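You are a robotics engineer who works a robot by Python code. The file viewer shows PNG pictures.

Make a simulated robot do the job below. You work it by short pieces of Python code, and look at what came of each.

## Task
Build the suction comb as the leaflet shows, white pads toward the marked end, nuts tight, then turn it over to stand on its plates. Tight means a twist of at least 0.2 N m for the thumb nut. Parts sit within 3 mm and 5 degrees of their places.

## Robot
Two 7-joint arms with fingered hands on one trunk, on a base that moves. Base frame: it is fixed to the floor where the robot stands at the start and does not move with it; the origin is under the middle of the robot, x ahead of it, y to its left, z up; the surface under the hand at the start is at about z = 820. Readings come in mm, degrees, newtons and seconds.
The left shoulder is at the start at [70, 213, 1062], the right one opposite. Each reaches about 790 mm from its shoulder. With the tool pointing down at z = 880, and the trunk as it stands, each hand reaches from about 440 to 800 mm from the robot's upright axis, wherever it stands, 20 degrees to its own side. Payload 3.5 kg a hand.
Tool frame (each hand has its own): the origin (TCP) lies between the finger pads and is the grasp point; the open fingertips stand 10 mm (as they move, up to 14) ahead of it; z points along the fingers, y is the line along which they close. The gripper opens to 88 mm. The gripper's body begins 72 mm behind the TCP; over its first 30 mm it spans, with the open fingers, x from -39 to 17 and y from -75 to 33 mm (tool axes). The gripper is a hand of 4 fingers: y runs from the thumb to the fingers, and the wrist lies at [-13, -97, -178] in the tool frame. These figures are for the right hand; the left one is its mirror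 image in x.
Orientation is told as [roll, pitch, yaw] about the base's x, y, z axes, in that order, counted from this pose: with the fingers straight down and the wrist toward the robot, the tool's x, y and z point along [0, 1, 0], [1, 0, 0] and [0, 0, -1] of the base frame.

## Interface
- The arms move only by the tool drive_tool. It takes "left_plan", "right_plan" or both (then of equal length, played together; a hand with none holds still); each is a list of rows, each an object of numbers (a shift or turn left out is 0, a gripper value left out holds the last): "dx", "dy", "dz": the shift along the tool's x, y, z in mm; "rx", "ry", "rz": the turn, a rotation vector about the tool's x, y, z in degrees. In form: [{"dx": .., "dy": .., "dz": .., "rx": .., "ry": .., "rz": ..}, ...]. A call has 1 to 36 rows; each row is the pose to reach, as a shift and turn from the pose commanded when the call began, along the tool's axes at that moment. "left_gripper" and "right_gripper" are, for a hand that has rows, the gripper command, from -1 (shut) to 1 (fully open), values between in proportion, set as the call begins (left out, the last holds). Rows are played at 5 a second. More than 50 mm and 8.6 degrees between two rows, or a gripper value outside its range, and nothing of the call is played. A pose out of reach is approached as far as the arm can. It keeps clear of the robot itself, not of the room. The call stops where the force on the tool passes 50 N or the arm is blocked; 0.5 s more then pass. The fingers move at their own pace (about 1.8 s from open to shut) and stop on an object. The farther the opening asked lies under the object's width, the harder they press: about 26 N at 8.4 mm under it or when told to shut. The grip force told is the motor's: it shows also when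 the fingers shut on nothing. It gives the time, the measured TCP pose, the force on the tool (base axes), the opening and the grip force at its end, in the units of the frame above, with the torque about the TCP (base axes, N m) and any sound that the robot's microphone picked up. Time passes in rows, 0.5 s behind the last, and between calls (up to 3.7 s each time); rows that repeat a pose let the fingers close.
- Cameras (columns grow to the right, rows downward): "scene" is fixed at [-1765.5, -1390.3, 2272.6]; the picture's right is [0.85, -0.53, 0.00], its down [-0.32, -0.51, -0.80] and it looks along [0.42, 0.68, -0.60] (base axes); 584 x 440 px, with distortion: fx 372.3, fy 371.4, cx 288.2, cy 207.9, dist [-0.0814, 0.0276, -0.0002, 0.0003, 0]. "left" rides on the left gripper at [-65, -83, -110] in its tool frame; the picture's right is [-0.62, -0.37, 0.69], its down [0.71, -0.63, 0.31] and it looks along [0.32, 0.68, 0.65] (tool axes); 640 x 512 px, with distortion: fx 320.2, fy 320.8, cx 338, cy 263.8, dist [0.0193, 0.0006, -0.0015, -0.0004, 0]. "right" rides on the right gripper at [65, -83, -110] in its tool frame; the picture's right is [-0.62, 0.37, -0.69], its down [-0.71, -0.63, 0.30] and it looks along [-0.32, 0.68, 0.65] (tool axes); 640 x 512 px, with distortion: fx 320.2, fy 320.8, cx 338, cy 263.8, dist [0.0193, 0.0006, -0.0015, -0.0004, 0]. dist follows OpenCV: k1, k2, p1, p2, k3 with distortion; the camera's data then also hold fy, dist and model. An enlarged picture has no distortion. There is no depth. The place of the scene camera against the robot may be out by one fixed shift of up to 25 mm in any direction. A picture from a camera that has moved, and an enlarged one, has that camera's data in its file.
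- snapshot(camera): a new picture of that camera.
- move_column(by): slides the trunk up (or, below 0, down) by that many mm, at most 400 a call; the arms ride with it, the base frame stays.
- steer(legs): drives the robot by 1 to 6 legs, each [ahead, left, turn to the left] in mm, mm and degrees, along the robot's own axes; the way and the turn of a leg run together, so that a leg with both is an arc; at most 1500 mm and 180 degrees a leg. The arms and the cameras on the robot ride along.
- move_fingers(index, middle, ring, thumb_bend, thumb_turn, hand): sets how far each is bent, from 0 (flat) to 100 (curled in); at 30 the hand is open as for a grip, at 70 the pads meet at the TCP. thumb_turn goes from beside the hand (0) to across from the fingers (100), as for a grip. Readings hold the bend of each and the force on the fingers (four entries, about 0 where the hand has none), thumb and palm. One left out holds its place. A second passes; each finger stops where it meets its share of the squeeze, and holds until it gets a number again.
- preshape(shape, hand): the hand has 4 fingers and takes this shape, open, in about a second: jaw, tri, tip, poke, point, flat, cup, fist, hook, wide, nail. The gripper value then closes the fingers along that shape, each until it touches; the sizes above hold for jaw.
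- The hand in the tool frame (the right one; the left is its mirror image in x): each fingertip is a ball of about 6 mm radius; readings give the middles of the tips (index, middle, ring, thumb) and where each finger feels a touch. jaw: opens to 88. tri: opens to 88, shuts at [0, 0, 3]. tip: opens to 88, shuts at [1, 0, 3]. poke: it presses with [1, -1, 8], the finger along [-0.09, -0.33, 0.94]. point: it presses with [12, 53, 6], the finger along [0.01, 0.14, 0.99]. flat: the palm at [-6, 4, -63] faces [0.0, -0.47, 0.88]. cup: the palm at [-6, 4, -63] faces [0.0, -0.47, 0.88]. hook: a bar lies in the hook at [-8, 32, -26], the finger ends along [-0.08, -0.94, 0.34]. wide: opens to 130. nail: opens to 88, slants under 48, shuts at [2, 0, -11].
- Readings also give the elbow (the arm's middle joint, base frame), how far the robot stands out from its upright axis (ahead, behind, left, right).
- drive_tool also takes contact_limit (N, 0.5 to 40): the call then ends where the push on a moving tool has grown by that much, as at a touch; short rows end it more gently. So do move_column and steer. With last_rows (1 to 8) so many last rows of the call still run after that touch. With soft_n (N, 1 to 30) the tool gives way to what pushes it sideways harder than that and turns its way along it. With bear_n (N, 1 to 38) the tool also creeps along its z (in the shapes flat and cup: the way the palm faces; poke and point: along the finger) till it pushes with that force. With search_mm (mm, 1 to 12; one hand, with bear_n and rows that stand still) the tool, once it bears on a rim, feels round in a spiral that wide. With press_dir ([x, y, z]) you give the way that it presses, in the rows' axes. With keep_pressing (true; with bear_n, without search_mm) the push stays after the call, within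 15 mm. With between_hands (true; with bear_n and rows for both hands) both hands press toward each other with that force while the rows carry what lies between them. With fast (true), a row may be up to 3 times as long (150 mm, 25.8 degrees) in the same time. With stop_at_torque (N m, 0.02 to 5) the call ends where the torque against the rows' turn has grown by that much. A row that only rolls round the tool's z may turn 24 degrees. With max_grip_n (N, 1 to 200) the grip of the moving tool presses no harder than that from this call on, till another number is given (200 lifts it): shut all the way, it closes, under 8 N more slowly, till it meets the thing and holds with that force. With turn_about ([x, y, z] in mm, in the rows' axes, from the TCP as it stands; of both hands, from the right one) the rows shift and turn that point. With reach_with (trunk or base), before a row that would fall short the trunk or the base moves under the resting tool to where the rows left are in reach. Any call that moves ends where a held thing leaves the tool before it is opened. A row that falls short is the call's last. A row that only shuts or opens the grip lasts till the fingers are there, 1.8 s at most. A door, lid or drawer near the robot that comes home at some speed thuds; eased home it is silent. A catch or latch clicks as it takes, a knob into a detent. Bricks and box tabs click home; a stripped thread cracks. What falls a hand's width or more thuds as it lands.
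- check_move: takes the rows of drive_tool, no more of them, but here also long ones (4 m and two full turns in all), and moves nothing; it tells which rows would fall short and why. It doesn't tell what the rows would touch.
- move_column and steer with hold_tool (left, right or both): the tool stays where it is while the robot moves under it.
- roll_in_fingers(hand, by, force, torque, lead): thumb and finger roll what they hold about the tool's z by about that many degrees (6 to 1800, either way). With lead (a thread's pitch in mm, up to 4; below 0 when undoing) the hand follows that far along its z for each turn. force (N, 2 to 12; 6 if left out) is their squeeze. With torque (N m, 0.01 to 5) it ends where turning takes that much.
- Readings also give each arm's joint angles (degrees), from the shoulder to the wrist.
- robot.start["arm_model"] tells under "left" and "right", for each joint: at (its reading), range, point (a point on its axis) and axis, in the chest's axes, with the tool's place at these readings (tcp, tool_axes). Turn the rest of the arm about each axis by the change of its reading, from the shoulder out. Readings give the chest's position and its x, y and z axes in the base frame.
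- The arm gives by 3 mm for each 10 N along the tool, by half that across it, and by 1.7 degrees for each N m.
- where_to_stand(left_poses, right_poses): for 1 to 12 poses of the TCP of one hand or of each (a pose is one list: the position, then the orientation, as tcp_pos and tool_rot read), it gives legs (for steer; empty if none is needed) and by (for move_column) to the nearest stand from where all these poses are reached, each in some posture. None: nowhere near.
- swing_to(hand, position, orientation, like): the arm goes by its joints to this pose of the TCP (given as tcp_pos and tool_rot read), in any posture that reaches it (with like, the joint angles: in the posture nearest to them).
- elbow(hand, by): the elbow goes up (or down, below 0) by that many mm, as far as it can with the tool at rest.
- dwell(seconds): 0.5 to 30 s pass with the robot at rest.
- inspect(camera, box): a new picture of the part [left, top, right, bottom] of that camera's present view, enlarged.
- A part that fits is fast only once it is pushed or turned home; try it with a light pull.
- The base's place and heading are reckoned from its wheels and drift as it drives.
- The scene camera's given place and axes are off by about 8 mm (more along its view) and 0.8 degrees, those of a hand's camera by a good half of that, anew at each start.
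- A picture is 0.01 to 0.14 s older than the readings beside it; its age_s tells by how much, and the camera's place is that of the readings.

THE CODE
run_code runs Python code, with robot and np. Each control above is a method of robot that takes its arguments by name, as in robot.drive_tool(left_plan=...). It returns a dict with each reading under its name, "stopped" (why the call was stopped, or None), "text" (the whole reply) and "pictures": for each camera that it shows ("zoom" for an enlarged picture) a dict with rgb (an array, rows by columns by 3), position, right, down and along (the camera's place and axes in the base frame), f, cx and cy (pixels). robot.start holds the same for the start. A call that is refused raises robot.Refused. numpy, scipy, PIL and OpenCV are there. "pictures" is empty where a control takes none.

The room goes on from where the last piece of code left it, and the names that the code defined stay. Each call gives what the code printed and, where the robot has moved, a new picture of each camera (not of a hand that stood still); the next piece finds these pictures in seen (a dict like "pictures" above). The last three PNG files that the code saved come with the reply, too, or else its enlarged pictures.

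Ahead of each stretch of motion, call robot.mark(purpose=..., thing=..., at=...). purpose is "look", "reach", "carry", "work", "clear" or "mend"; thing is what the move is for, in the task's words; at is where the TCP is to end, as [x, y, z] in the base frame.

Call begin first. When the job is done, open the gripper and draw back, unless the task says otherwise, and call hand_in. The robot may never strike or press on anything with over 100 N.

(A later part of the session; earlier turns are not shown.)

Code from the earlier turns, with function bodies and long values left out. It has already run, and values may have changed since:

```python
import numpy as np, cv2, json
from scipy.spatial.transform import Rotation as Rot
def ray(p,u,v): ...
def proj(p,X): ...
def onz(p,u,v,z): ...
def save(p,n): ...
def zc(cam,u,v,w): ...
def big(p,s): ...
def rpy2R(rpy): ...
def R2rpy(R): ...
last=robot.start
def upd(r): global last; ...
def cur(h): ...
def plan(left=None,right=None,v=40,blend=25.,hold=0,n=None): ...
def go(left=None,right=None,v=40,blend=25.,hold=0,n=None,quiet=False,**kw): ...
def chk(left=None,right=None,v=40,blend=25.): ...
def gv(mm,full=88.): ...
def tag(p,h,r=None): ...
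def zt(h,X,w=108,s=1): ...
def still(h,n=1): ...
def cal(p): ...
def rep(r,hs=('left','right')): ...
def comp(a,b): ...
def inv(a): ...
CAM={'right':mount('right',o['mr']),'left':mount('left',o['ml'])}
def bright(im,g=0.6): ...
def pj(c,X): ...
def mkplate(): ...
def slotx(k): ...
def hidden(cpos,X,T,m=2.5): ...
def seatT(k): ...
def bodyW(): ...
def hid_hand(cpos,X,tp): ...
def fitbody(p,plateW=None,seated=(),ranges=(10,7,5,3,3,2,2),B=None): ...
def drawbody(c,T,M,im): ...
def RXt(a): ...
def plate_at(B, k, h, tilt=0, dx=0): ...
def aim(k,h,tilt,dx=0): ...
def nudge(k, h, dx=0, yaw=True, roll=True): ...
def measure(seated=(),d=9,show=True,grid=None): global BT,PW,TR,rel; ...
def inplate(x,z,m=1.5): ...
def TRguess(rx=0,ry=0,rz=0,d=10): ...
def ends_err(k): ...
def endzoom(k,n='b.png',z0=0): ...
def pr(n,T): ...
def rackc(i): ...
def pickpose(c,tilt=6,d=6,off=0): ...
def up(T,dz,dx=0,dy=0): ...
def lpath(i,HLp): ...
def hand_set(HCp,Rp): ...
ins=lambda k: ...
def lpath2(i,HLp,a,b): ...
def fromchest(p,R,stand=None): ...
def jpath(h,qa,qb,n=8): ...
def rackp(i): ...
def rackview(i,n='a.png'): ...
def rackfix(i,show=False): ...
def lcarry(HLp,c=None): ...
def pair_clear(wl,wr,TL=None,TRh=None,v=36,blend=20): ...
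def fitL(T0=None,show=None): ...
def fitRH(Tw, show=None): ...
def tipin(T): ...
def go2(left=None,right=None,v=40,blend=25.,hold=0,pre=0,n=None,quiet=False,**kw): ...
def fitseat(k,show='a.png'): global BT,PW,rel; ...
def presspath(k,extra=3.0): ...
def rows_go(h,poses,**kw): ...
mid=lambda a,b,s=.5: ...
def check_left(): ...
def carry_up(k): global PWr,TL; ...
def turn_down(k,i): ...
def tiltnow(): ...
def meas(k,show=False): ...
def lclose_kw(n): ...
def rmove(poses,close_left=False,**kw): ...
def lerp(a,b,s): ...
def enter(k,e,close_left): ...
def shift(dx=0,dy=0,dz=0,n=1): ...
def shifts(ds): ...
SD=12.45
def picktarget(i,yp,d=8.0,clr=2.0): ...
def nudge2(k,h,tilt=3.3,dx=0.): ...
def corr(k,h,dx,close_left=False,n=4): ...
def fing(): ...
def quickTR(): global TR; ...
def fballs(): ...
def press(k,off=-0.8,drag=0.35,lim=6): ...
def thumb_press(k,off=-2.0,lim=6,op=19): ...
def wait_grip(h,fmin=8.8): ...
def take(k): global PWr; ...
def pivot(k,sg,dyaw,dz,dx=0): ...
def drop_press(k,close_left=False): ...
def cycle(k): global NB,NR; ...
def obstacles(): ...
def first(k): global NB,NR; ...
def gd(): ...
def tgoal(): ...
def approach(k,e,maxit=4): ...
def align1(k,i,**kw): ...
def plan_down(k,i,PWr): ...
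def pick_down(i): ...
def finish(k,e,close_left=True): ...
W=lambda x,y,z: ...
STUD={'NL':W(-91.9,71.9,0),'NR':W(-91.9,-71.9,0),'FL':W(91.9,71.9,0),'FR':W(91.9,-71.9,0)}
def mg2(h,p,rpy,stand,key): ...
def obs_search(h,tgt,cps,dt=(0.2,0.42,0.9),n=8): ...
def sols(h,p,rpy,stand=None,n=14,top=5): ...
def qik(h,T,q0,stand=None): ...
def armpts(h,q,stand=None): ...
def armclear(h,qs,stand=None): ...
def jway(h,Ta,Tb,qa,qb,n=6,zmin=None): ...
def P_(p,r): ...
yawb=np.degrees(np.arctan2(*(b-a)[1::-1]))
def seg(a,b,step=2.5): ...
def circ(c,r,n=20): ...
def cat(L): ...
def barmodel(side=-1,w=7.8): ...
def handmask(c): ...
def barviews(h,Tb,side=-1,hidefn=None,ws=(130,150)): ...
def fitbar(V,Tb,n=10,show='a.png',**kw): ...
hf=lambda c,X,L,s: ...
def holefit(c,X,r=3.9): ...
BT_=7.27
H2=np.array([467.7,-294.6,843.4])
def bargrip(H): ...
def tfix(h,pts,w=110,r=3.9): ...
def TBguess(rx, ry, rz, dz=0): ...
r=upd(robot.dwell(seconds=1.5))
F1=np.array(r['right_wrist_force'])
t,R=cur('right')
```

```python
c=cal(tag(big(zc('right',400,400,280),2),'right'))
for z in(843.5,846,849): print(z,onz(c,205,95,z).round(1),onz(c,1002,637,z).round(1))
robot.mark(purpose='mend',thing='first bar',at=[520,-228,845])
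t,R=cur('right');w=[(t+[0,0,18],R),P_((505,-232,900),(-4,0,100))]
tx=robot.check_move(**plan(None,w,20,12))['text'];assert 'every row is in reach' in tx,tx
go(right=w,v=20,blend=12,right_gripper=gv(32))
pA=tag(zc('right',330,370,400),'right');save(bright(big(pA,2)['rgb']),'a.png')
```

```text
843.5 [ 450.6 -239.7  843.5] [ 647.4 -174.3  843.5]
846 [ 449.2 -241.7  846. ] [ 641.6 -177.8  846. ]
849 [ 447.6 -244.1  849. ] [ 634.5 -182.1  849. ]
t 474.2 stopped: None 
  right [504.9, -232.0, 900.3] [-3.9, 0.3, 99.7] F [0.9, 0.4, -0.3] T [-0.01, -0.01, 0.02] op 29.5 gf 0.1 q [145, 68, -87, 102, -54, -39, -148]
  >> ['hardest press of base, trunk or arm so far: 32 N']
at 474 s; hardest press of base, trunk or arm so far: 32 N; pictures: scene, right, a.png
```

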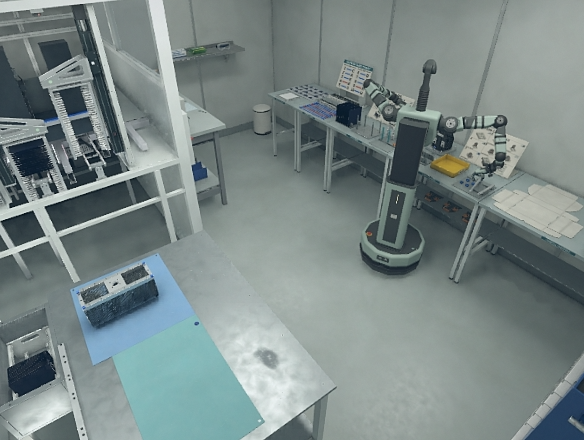

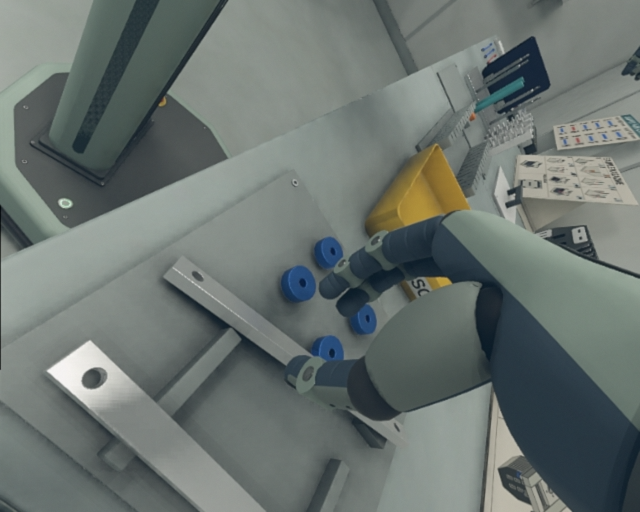

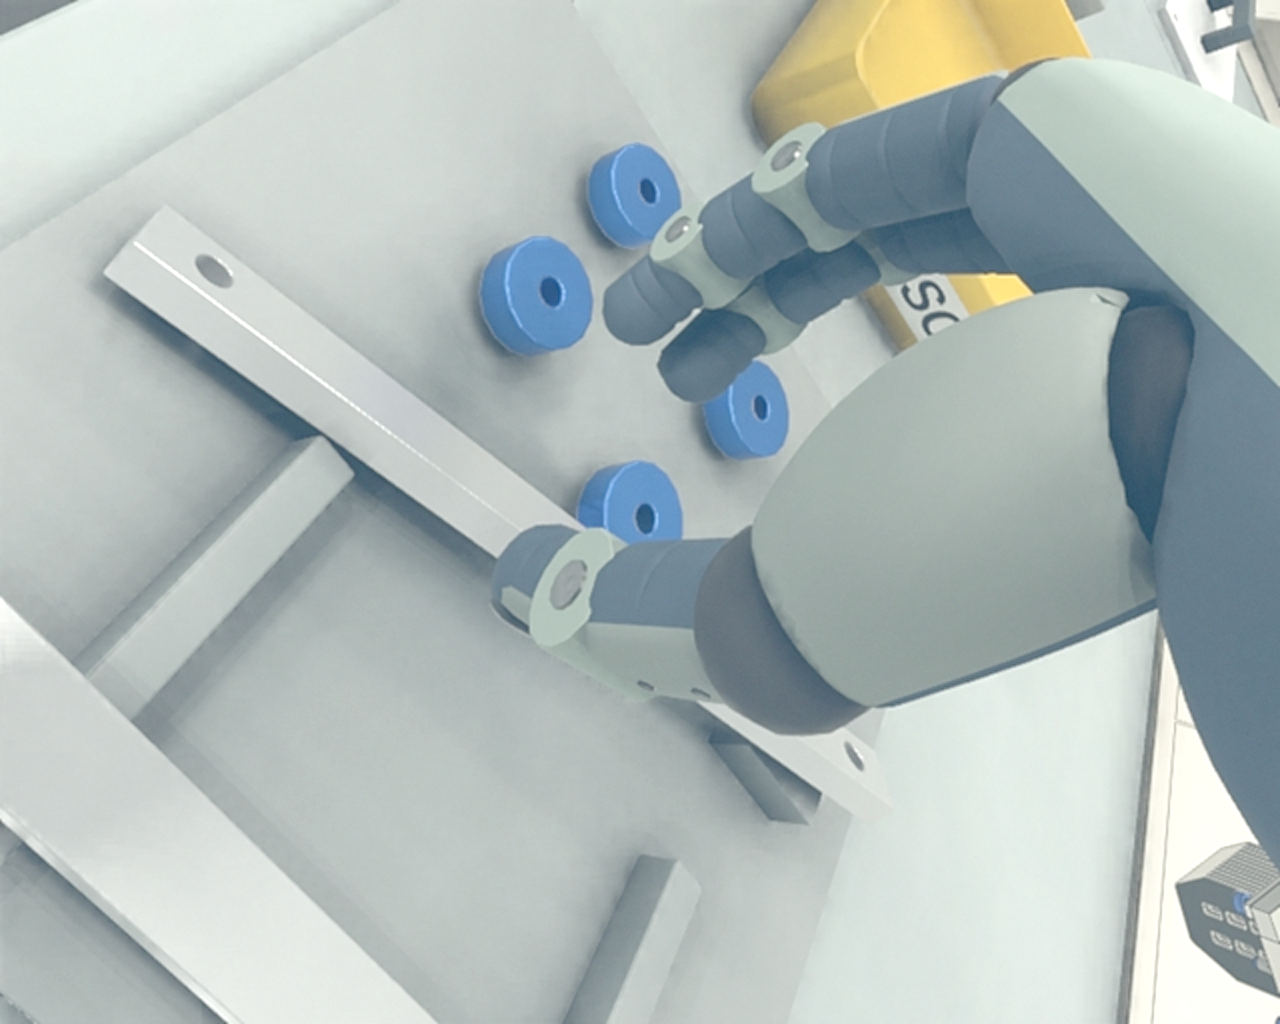

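```python
pr=robot.snapshot(camera='right')['pictures']['right']
save(big(pr,2),'a.png')
save(big(pA,2),'b.png')
ps=robot.snapshot(camera='scene')['pictures']['scene']
u,v=proj(ps,[560,-200,840]);print(u,v)
z=zc('scene',u,v,100);save(big(z,2),'c.png')
```

```text
474.17178898693317 181.54341399307324
at 474 s; hardest press of base, trunk or arm so far: 32 N; pictures: a.png, b.png, c.png
```

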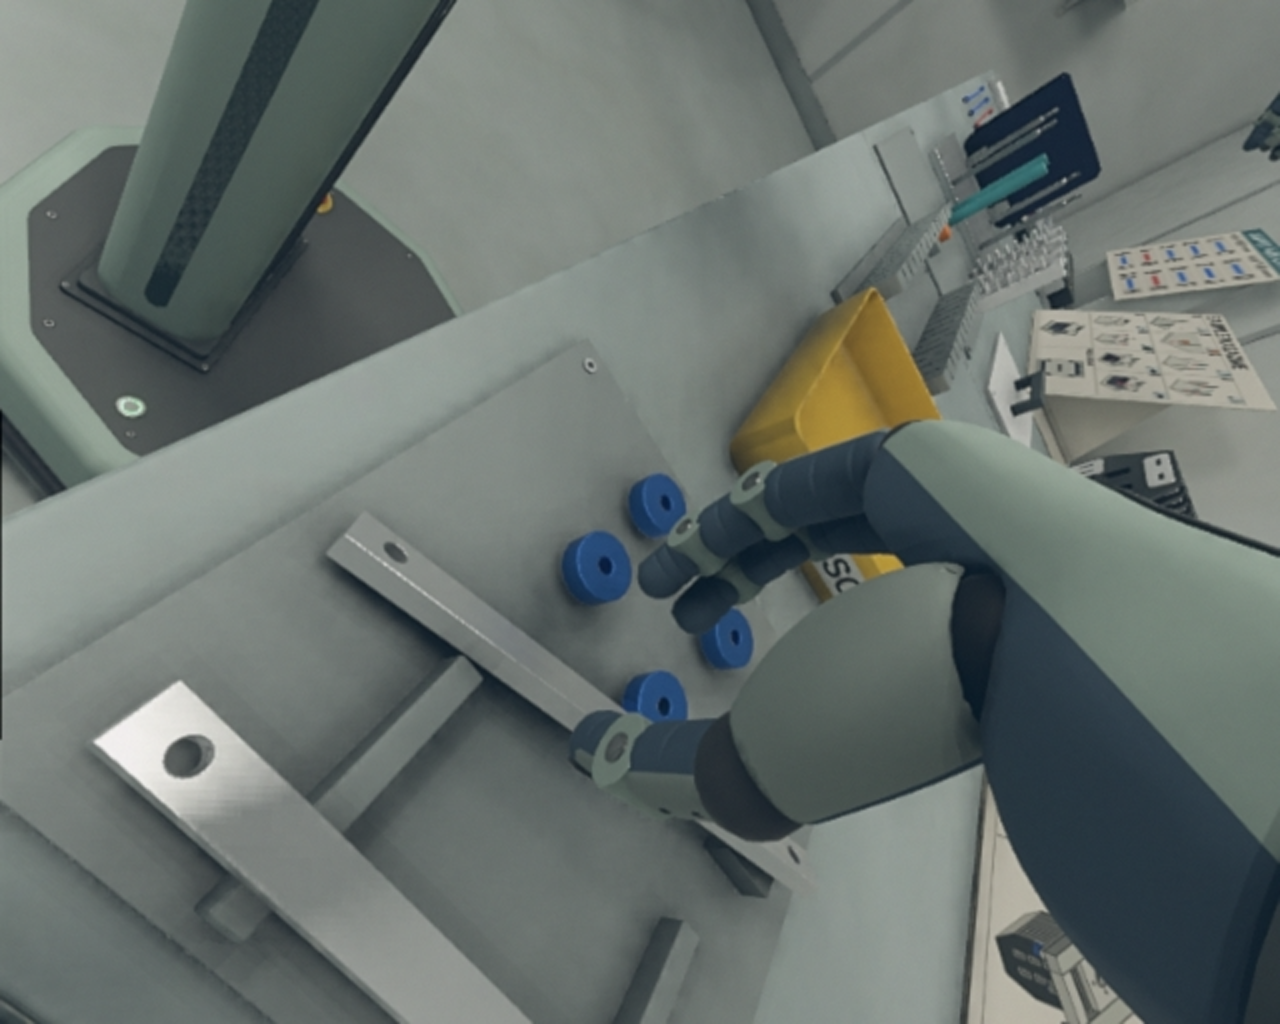

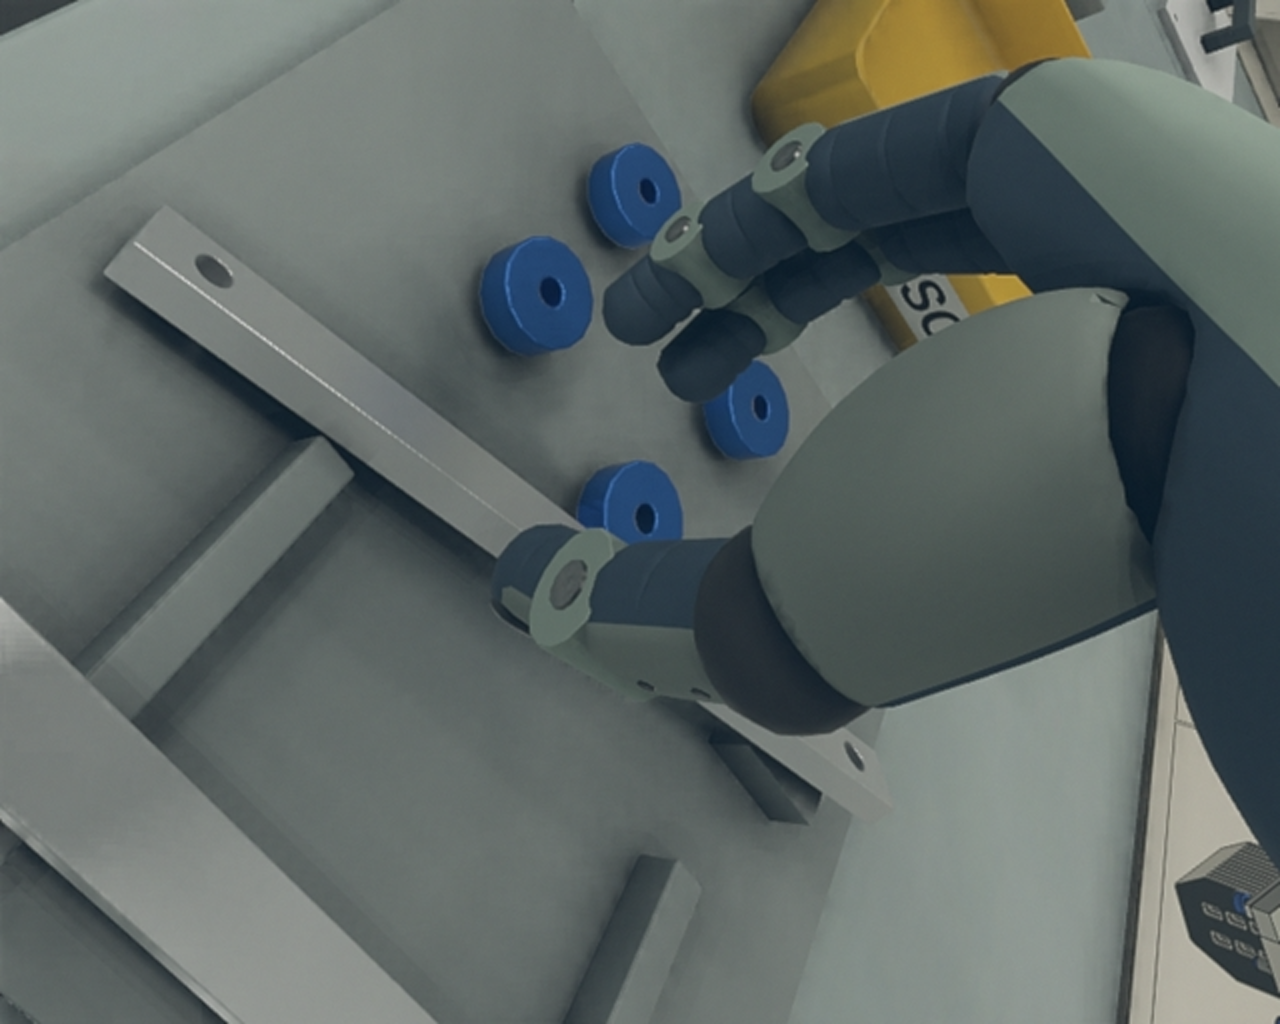

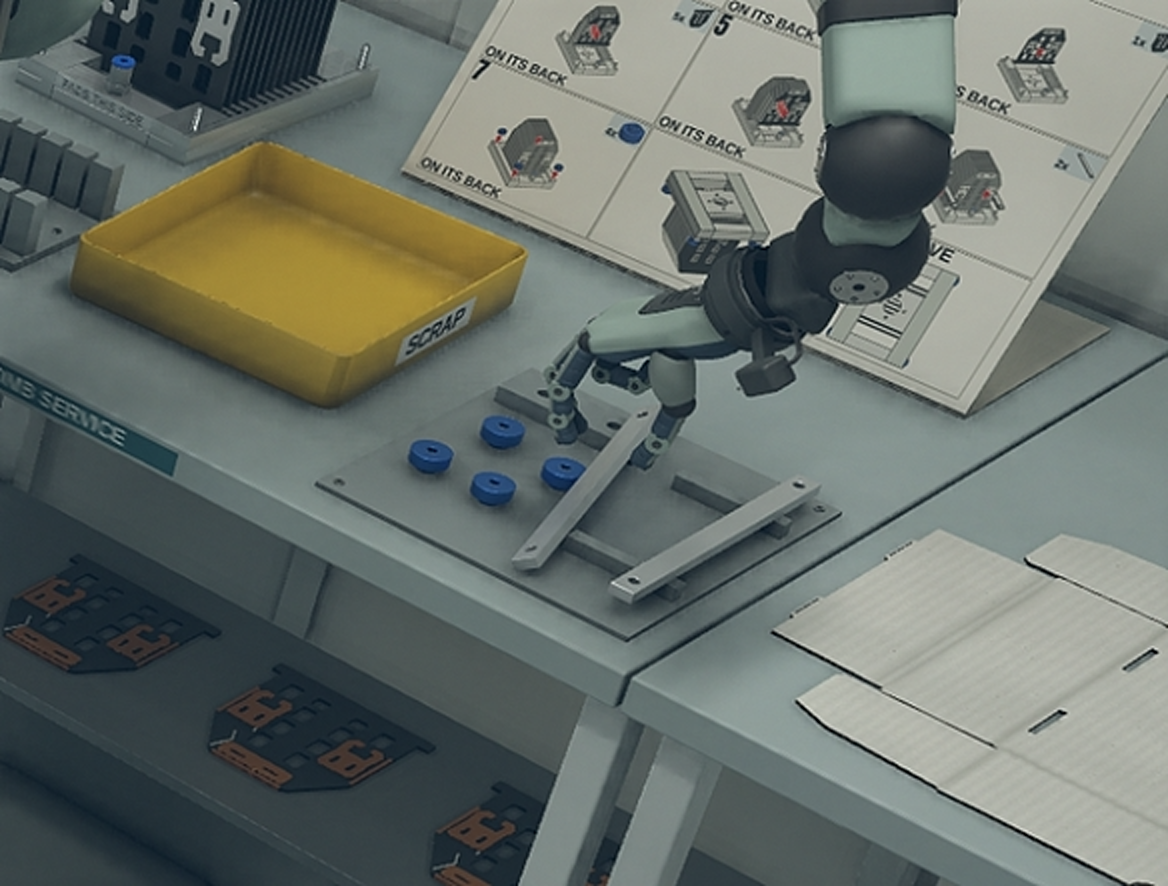

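```python
u,v=proj(ps,[540,-210,840])
zS=zc('scene',u,v,40);save(big(zS,2),'c.png')
z1=tag(zc('right',215,295,130),'right');save(big(z1,2),'a.png')
z2=tag(zc('right',375,420,108),'right');save(big(z2,2),'b.png')
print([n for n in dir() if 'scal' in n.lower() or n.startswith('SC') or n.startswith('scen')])
print(CAM, 'SD',SD if 'SD' in dir() else None)
```

```text
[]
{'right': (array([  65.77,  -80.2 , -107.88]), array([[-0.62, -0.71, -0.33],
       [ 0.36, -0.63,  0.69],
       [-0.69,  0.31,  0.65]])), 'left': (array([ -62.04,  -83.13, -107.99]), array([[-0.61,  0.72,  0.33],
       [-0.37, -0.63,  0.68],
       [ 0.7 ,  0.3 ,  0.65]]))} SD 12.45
at 474 s; hardest press of base, trunk or arm so far: 32 N; pictures: c.png, a.png, b.png
```

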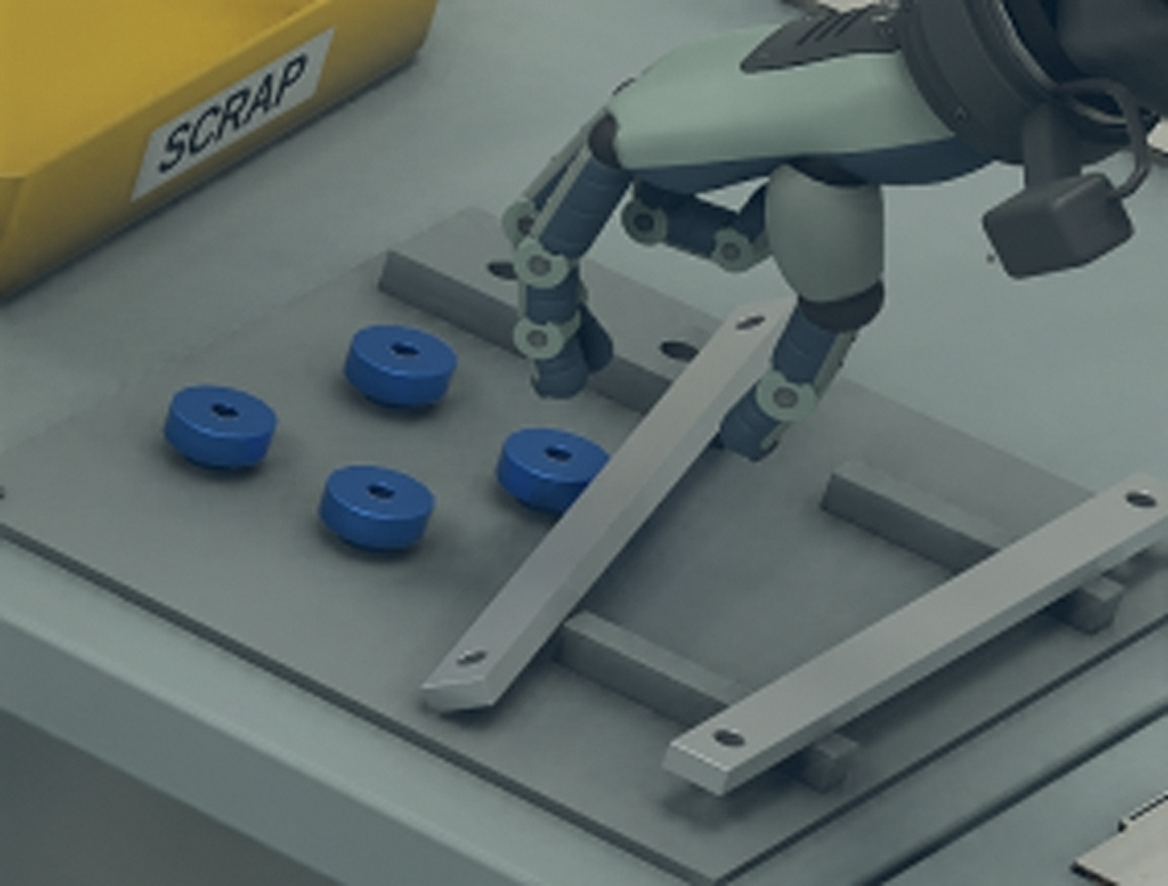

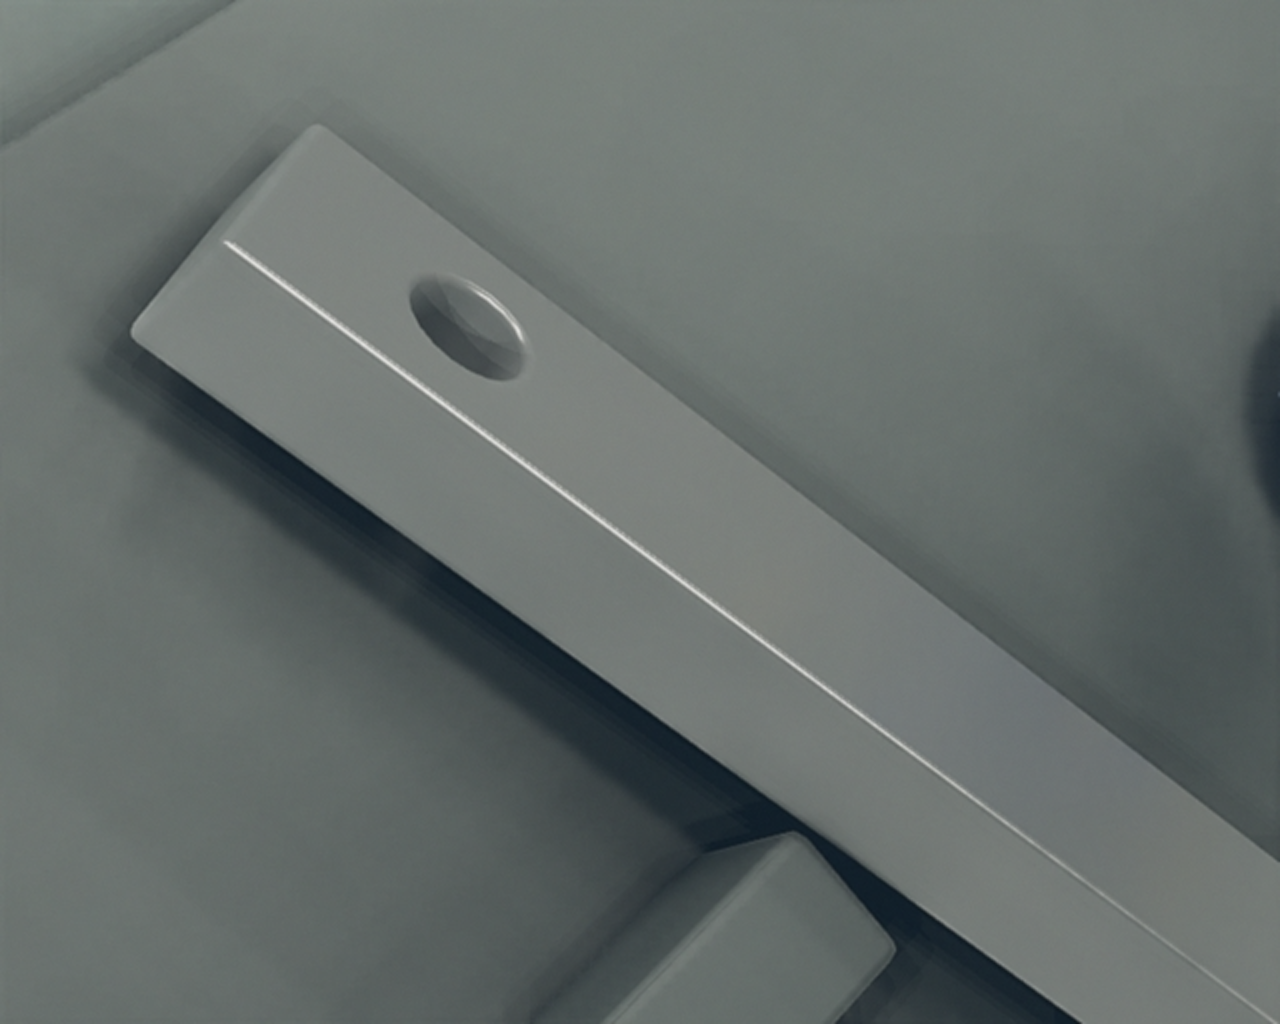

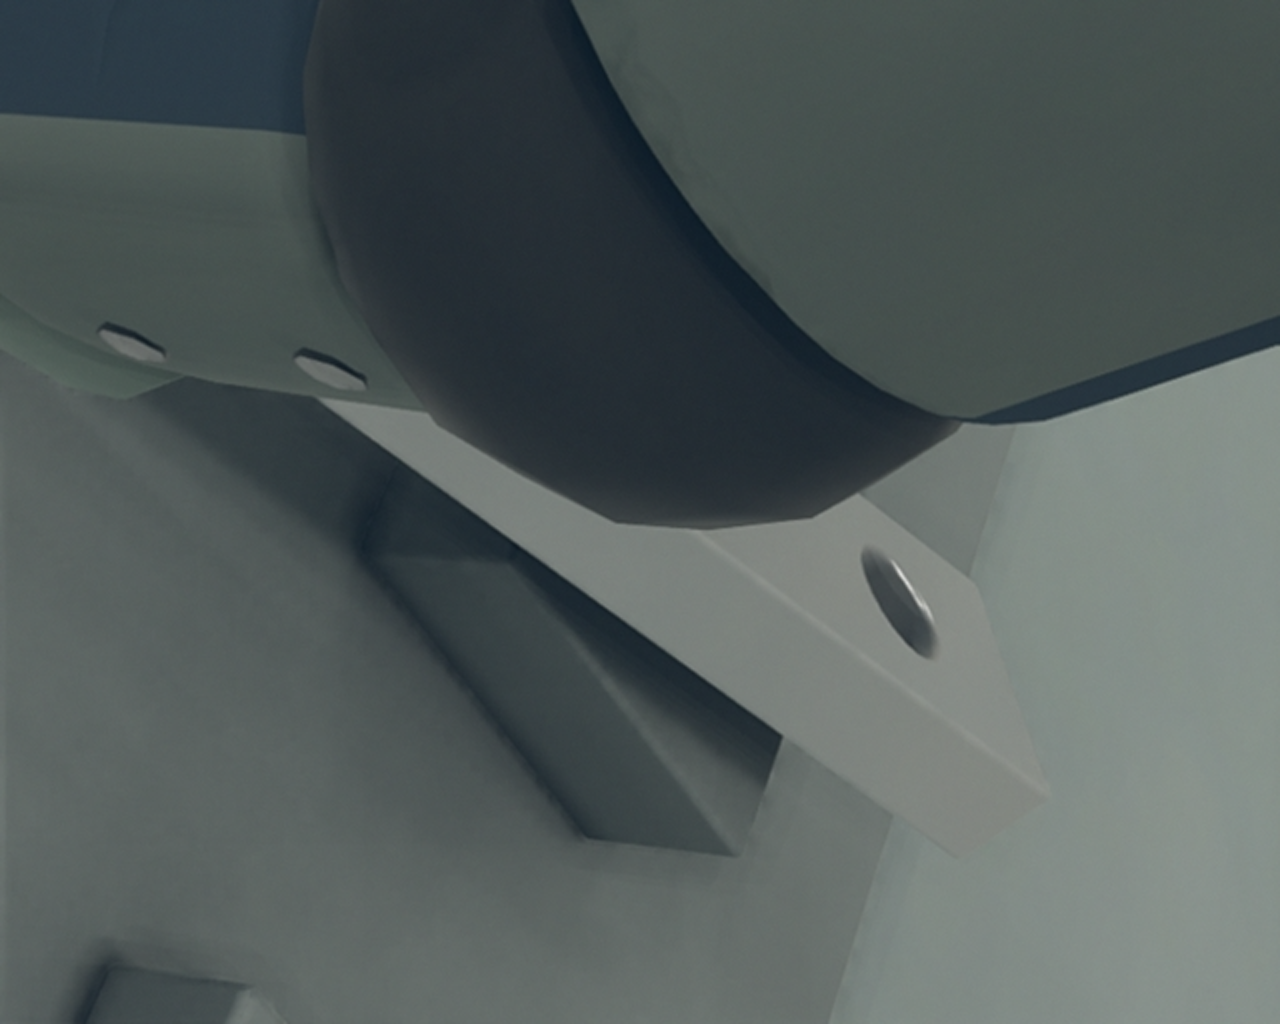

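```python
from scipy.optimize import least_squares as _ls
def pnp(obs,T0):
    def f(x):
        Rm=T0[1]@Rot.from_rotvec(x[3:]).as_matrix();o=[]
        for c,Xm,uv in obs: o.append(pj(c,(T0[0]+x[:3]+Rm@np.array(Xm,float))[None])[0][0]-uv)
        return np.concatenate(o)
    s=_ls(f,np.zeros(6));return (T0[0]+s.x[:3],T0[1]@Rot.from_rotvec(s.x[3:]).as_matrix()),s.fun.reshape(-1,2).round(1)
c1=cal(big(z1,2));c2=cal(big(z2,2))
obs=[(c1,(-12.6,7.8,0),(318,122)),(c1,(-12.6,-7.8,0),(226,241)),(c1,(-12.6,-7.8,-7.27),(130,332)),(c1,(0,0,0),(469,328)),(c2,(183.8,0,0),(901,602)),(c2,(196.4,7.8,0),(974,580)),(c2,(196.4,-7.8,0),(1049,797)),(c2,(196.4,-7.8,-7.27),(957,858))]
Tb1,res=pnp(obs,(np.array([450,-240,840.]),Rot.from_euler('ZYX',[18,0,-20],degrees=True).as_matrix()))
print(Tb1[0],Rot.from_matrix(Tb1[1]).as_euler('ZYX',degrees=True),res)
for p in [(-12.6,7.8,-7.27),(-12.6,-7.8,-7.27),(196.4,7.8,-7.27),(196.4,-7.8,-7.27),(92,0,-3.6),(64,0,-3.6),(183.8,0,0)]: print(p,Tb1[0]+Tb1[1]@p)
# compare: bar 2 hole in same camera
c3=cal(zt('right',H2,108,1.5));u,s=holefit(c3,H2);print('bar2 hole on z',onz(c3,*u,843.4),H2,s)
```

```text
[ 457.   -233.55  838.23] [ 15.58  -3.63 -33.33] [[-0.1 -2.3]
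 [-2.4  1.5]
 [ 2.2  0.6]
 [ 0.4 -0.2]
 [-2.1  0.3]
 [-0.5  3. ]
 [-0.2 -0.7]
 [ 2.7 -2.1]]
(-12.6, 7.8, -7.27) [ 444.84 -234.32  827.1 ]
(-12.6, -7.8, -7.27) [ 447.82 -247.02  835.65]
(196.4, 7.8, -7.27) [ 645.75 -178.29  840.33]
(196.4, -7.8, -7.27) [ 648.73 -190.99  848.89]
(92, 0, -3.6) [ 546.15 -210.74  841.06]
(64, 0, -3.6) [ 519.24 -218.25  839.28]
(183.8, 0, 0) [ 633.69 -184.28  849.87]
bar2 hole on z [ 467.26 -295.05  843.4 ] [ 467.7 -294.6  843.4] 0.4810516325315279
at 474 s; hardest press of base, trunk or arm so far: 32 N; pictures: 1025_zoom.png
```

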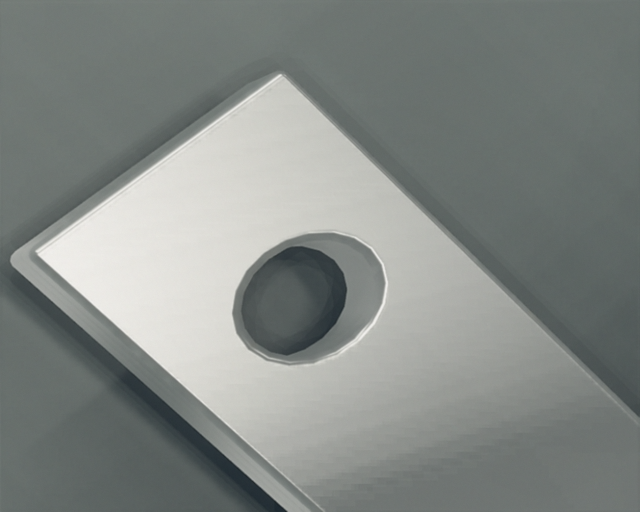

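```python
cS=big(zS,2)
bex2=np.array([np.cos(np.radians(yawb)),np.sin(np.radians(yawb)),0])
for X,uv in [(H2,(729,738)),(H2+183.8*bex2,(1140,498))]:
    print(pj(cS,X[None])[0][0]-uv)
off=np.mean([pj(cS,X[None])[0][0]-uv for X,uv in [(H2,(729,738)),(H2+183.8*bex2,(1140,498))]],0)
def tri2(L):
    A=[];b_=[]
    for c,uv in L:
        d=ray(c,*uv);M=np.eye(3)-np.outer(d,d);A.append(M);b_.append(M@c['position'])
    X=np.linalg.lstsq(np.vstack(A),np.concatenate(b_),rcond=None)[0]
    return X,[round(float(np.linalg.norm(a@X-bb)),1) for a,bb in zip(A,b_)]
cA=cal(big(pA,2))
for nm,us,ur in [('n1',(224,410),(648,190)),('n2',(381,491),(552,291)),('n3',(405,349),(761,407)),('n4',(558,454),(645,518))]:
    print(nm,tri2([(cS,np.array(us)+off),(cA,ur)]),[onz(cA,*ur,z) for z in (838,840)])
print(tri2([(cS,np.array((471,657))+off),(c1,(469,328))]),tri2([(cS,np.array((750,321))+off),(c2,(901,602))]))
print(last['right_fingertips'],last['right_opening'])
```

```text
[-42.61 -64.15]
[-33.17 -53.26]
n1 (array([ 501.69, -124.46,  835.59]), [0.5, 0.5]) [array([ 501.1 , -126.53,  838.  ]), array([ 500.44, -128.9 ,  840.  ])]
n2 (array([ 502.33, -171.54,  835.99]), [0.5, 0.5]) [array([ 501.79, -172.68,  838.  ]), array([ 501.12, -174.49,  840.  ])]
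n3 (array([ 568.2 , -129.96,  834.91]), [0.1, 0.1]) [array([ 566.07, -133.28,  838.  ]), array([ 564.63, -135.57,  840.  ])]
n4 (array([ 556.8 , -184.59,  835.45]), [0.0, 0.0]) [array([ 555.11, -186.74,  838.  ]), array([ 553.8 , -188.38,  840.  ])]
(array([ 457.28, -232.19,  834.67]), [0.5, 0.5]) (array([ 642.36, -177.4 ,  843.43]), [0.7, 0.7])
[[7.3, 20.5, 4.0], [-7.3, 21.9, 3.7], [-21.2, -5.8, -45.8], [-0.2, -22.9, 3.3]] 29.5
at 474 s; hardest press of base, trunk or arm so far: 32 N; pictures: none, as the robot has not moved
```

```python
FLIP=np.diag([-1,1,-1.])
def Rbar(yaw,pitch=0,roll=0): return Rot.from_euler('ZYX',[yaw,pitch,roll],degrees=True).as_matrix()
def gripat(Tb,s,Rt,dz=0,dy=0):
    c=Tb[0]+Tb[1]@[s,dy,-BT_/2+dz];return (c-Rt@[0,0,3.2],Rt)
RtA=Rbar(15.6,0,-28)@FLIP
GA=gripat(Tb1,71,RtA,dz=1.4)
PA=(GA[0]-RtA@[0,0,16],RtA)
print(GA[0],R2rpy(RtA),PA[0])
for X in [(513,550),(740,855)]: print('block',onz(c2,*X,839.5))
for X in [(365,555),(585,838)]: print('block foot',onz(c2,*X,827))
for X in [(797,832),(895,948)]: print('riser',onz(c1,*X,839))
print('riser foot',onz(c1,707,852,827))
for X in [(107,968),(248,988)]: print('far riser',onz(c2,*X,839))
chk(right=[PA,GA],v=20)
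```

```text
[ 525.29 -214.22  843.69] [ -0.   28.  105.6] [ 523.27 -206.99  857.82]
block [ 611.28 -199.21  839.5 ]
block [ 640.39 -198.15  839.5 ]
block foot [ 612.26 -199.57  827.  ]
block foot [ 640.53 -198.25  827.  ]
riser [ 490.17 -236.45  839.  ]
riser [ 499.12 -235.96  839.  ]
riser foot [ 490.53 -235.38  827.  ]
far riser [ 597.43 -236.53  839.  ]
far riser [ 607.33 -230.64  839.  ]
rows 12
every row is in reach
right fingertips at the last pose, as now bent (base frame): [[514.0, -200.0, 830.0], [527.0, -195.0, 830.0], [541.0, -193.0, 886.0], [531.0, -235.0, 851.0]]
at 474 s; hardest press of base, trunk or arm so far: 32 N; pictures: scene
```

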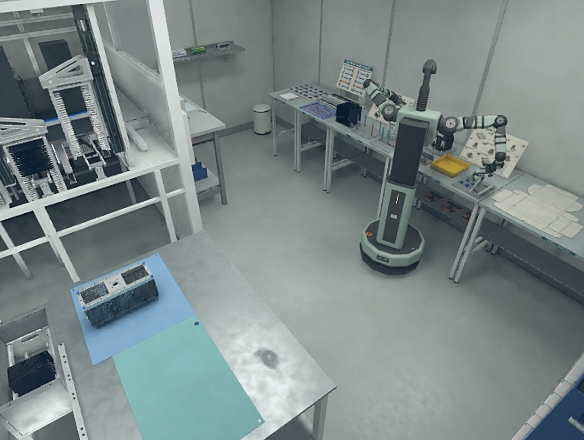

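```python
robot.mark(purpose='mend',thing='bar',at=GA[0].tolist())
PA=(GA[0]-RtA@[0,0,20],RtA)
r=go(right=[PA],v=16,right_gripper=gv(22),hold=1)
fing()
def showbar(h,Tb,side=-1,ws=(150,150),ss=(15,165),name='a.png',fit=True,hidefn=None,n=6,**kw):
    M=barmodel(side);X=Tb[0]+M[0]@Tb[1].T;p0=robot.snapshot(camera=h)['pictures'][h];V=[]
    for s,w in zip(ss,ws):
        u,v=proj(p0,Tb[0]+Tb[1]@[s,0,0]);c=cal(tag(big(zc(h,u,v,w),1.5),h));c={k:v_ for k,v_ in c.items() if not k.startswith('g')}
        uv=pj(c,X)[0];hid=(uv<10).any(1)|(uv[:,0]>c['rgb'].shape[1]-10)|(uv[:,1]>c['rgb'].shape[0]-10)
        if hidefn is not None: hid|=hidefn(c,X,M[0],s)
        V.append((c,(M[0][~hid],M[1][~hid])))
    save(cv2.resize(np.hstack([drawbody(c,Tb,M_,bright(c['rgb']).copy()) for c,M_ in V]),None,fx=.8,fy=.8,interpolation=cv2.INTER_AREA),name)
    return V
V=showbar('right',Tb1,ws=(260,150),ss=(35,175))
```

```text
t 477.2 stopped: None 
  right [522.6, -207.3, 859.8] [0.0, 27.9, 105.6] F [-0.2, 0.5, 0.5] T [-0.02, -0.02, -0.02] op 21.6 gf 0.0 q [136, 58, -61, 124, -23, 2, -156]
  >> ['hardest press of base, trunk or arm so far: 32 N']
   t 477.2 21.6 0.0 [0.0, 0.0, 0.1] [[7.4, 16.7, 3.7], [-7.0, 17.2, 3.4], [0.3, -17.2, 1.4]]
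at 477 s; hardest press of base, trunk or arm so far: 32 N; pictures: scene, right, a.png
```

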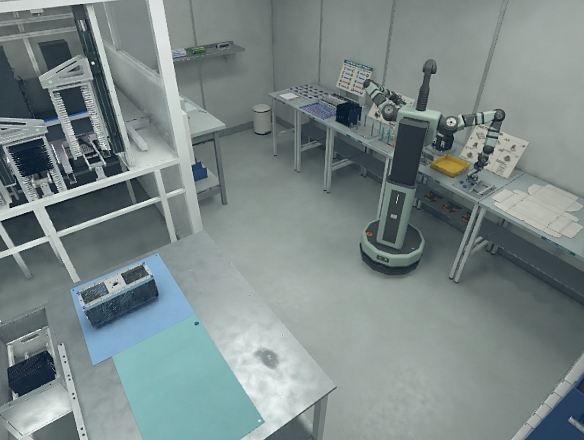

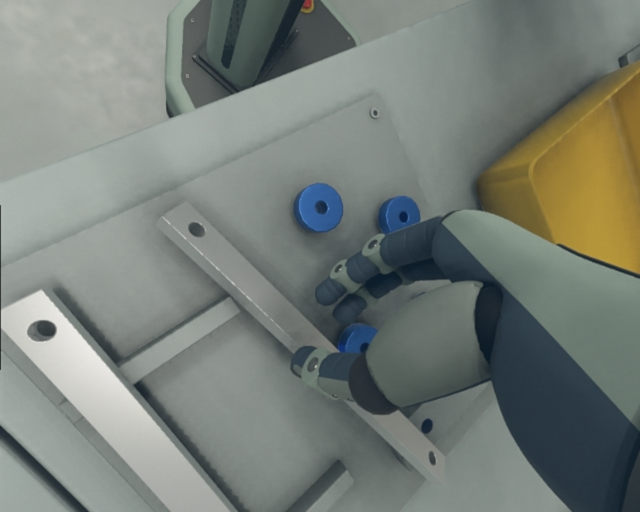

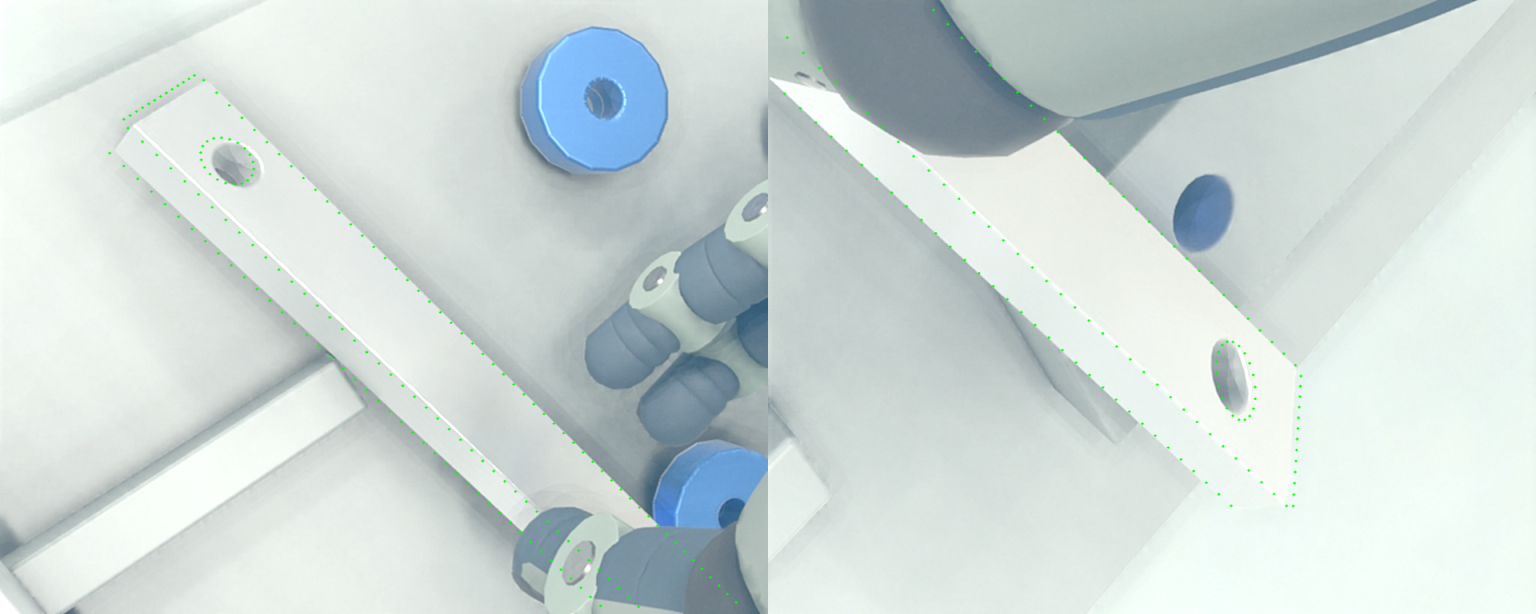

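```python
HP={'right':[np.array([(284,345),(308,336),(345,348),(362,333),(440,276),(500,276),(640,256),(640,512),(516,512),(488,390),(432,406),(397,422),(363,419),(342,404),(302,399),(284,374)],np.float32),
    np.array([(309,283),(328,256),(373,226),(450,204),(640,256),(500,294),(402,294),(352,329),(328,326),(309,303)],np.float32)]}
def handhide(h):
    p0=robot.snapshot(camera=h)['pictures'][h]
    def fn(c,X,Mp,s):
        uv=np.atleast_2d(proj(p0,X));return np.array([any(cv2.pointPolygonTest(P,(float(a),float(b)),False)>=0 for P in HP[h]) for a,b in uv])
    return fn
V=showbar('right',Tb1,ws=(260,150),ss=(35,175),hidefn=handhide('right'))
Tb1b,sc=fitbar(V,Tb1,n=6)
print(Tb1b[0],Rot.from_matrix(Tb1b[1]).as_euler('ZYX',degrees=True),sc,Tb1b[0]+Tb1b[1]@[71,0,-3.6],Tb1[0]+Tb1[1]@[71,0,-3.6])
print('low corner',Tb1b[0]+Tb1b[1]@[-12.6,7.8,-7.27])
print('bar centre in tool',comp(inv(cur('right')),(Tb1b[0]+Tb1b[1]@[71,0,-3.63],np.eye(3)))[0])
```

```text
[ 458.01 -232.63  836.79] [ 15.35  -3.59 -33.98] [0.84, 0.84, 0.77, 0.74] [ 527.05 -215.76  838.25] [ 525.97 -216.37  839.73]
low corner [ 445.87 -233.46  825.64]
bar centre in tool [-2.01  1.82 23.45]
at 477 s; hardest press of base, trunk or arm so far: 32 N; pictures: a.png
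```

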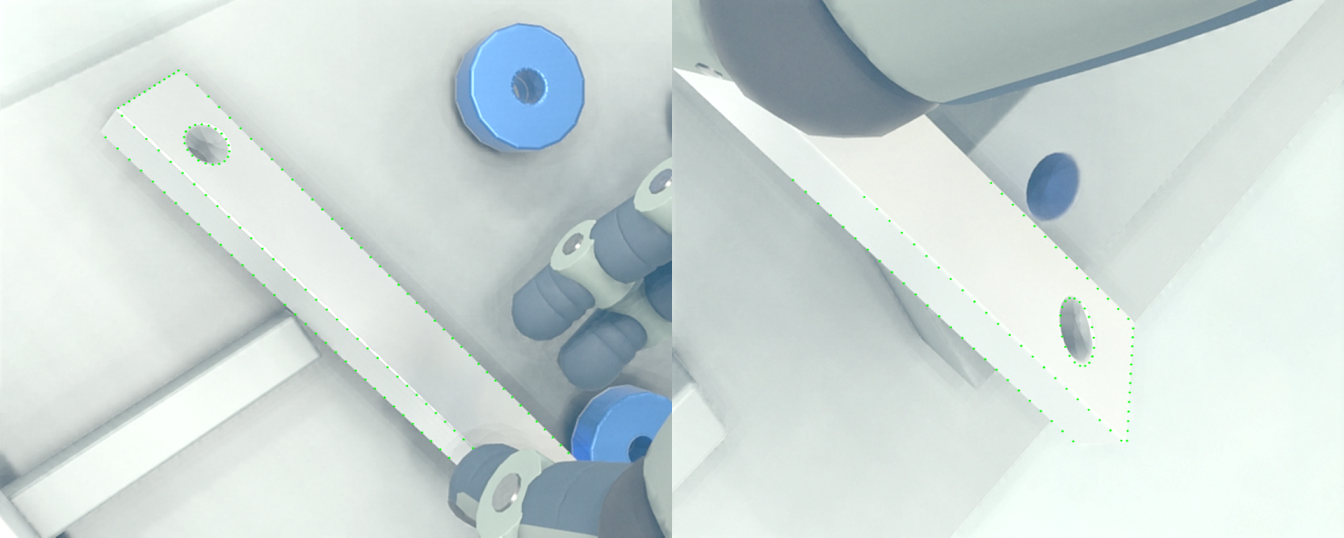

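```python
t0,R0_=cur('right')
ps_=[(t0+R0_@np.array(d,float),R0_) for d in [(0,1.0,4),(0,1.7,9),(0,1.7,13),(0,1.7,16),(0,1.7,18),(0,1.7,19.3),(0,1.7,20.2)]]
r=rows_go('right',ps_,contact_limit=2)
fing()
print('moved',R0_.T@(cur('right')[0]-t0))
V=showbar('right',Tb1b,ws=(260,150),ss=(35,175),hidefn=handhide('right'))
Tb1c,sc=fitbar(V,Tb1b,n=4)
print(Tb1c[0],Rot.from_matrix(Tb1c[1]).as_euler('ZYX',degrees=True),sc)
def tipsinbar(h,Tb):
    T=comp(inv(Tb),cur(h));return [(T[0]+T[1]@np.array(last[h+'_fingertips'][j])).round(1).tolist() for j in (0,1,3)]
print(tipsinbar('right',Tb1c))
```

```text
t 478.9 stopped: None 
  right [525.5, -212.5, 841.7] [0.0, 27.9, 105.6] F [0.4, 0.4, 0.7] T [0.05, 0.01, -0.01] op 21.6 gf 0.0 q [134, 62, -58, 120, -21, 2, -156]
  >> ['hardest press of base, trunk or arm so far: 32 N']
   t 478.9 21.6 0.0 [0.5, 0.0, 0.1] [[7.4, 16.7, 3.7], [-7.0, 17.2, 3.4], [0.3, -17.2, 1.4]]
moved [-1.39  3.35 18.7 ]
[ 458.77 -231.96  838.47] [ 15.4   -3.41 -34.28] [0.75, 0.75, 0.65, 0.63]
[[61.5, 18.1, -1.6], [75.9, 19.1, -2.0], [69.7, -15.6, -3.5]]
at 479 s; hardest press of base, trunk or arm so far: 32 N; pictures: scene, right, a.png
```

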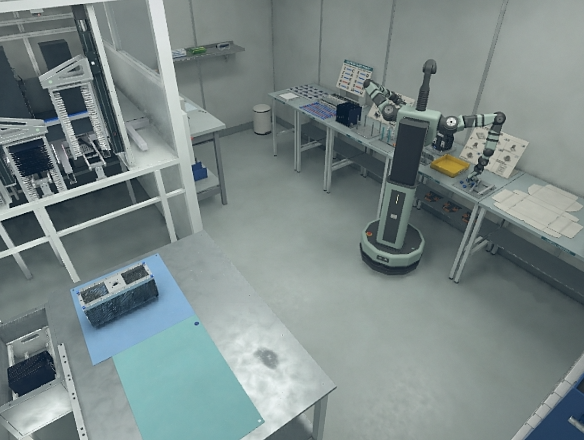

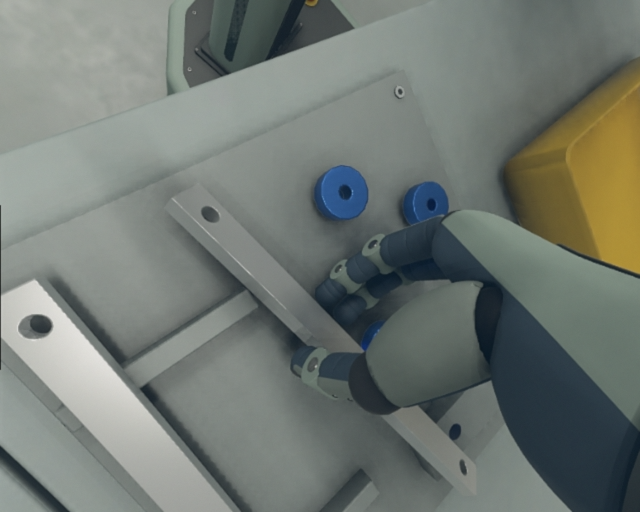

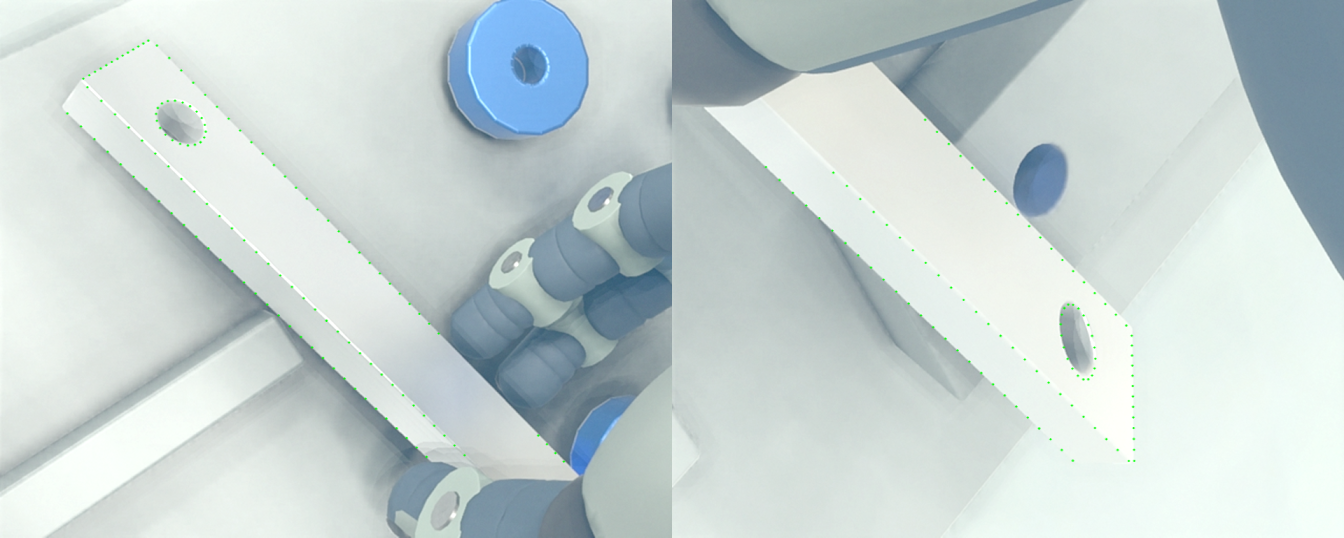

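```python
r=upd(robot.drive_tool(right_plan=[dict(dy=-1.0,dz=0.3),dict(dy=-1.8,dz=0.7),dict(dy=-1.8,dz=0.8)],right_gripper=-1,max_grip_n=10));rep(r,['right']);fing()
wait_grip('right',7.5);fing()
V=showbar('right',Tb1c,ws=(260,150),ss=(35,175),hidefn=handhide('right'))
Tb1d,sc=fitbar(V,Tb1c,n=6)
print(Tb1d[0],Rot.from_matrix(Tb1d[1]).as_euler('ZYX',degrees=True),sc)
print(tipsinbar('right',Tb1d))
```

```text
t 480.0 stopped: None 
  right [525.2, -215.1, 841.7] [0.0, 27.9, 105.6] F [-0.8, -0.8, 1.2] T [0.01, 0.02, 0.0] op 11.8 gf 10.5 q [134, 62, -58, 120, -21, 2, -156]
  >> ['hardest press of base, trunk or arm so far: 32 N']
   t 480.0 11.8 10.5 [3.8, 1.5, 5.5] [[7.6, 12.2, 4.3], [-6.8, 10.5, 3.0], [-0.3, -13.6, 3.1]]
   t 480.5 10.4 10.0 [5.7, 3.8, 9.3] [[7.4, 10.9, 4.2], [-6.8, 10.5, 3.0], [0.6, -12.9, 2.9]]
[ 458.24 -233.06  838.35] [ 14.81  -3.23 -34.13] [0.76, 0.7, 0.48, 0.48]
[[61.5, 12.2, -3.0], [75.8, 12.3, -2.4], [69.3, -11.3, -4.6]]
at 480 s; hardest press of base, trunk or arm so far: 32 N; pictures: scene, right, a.png
```

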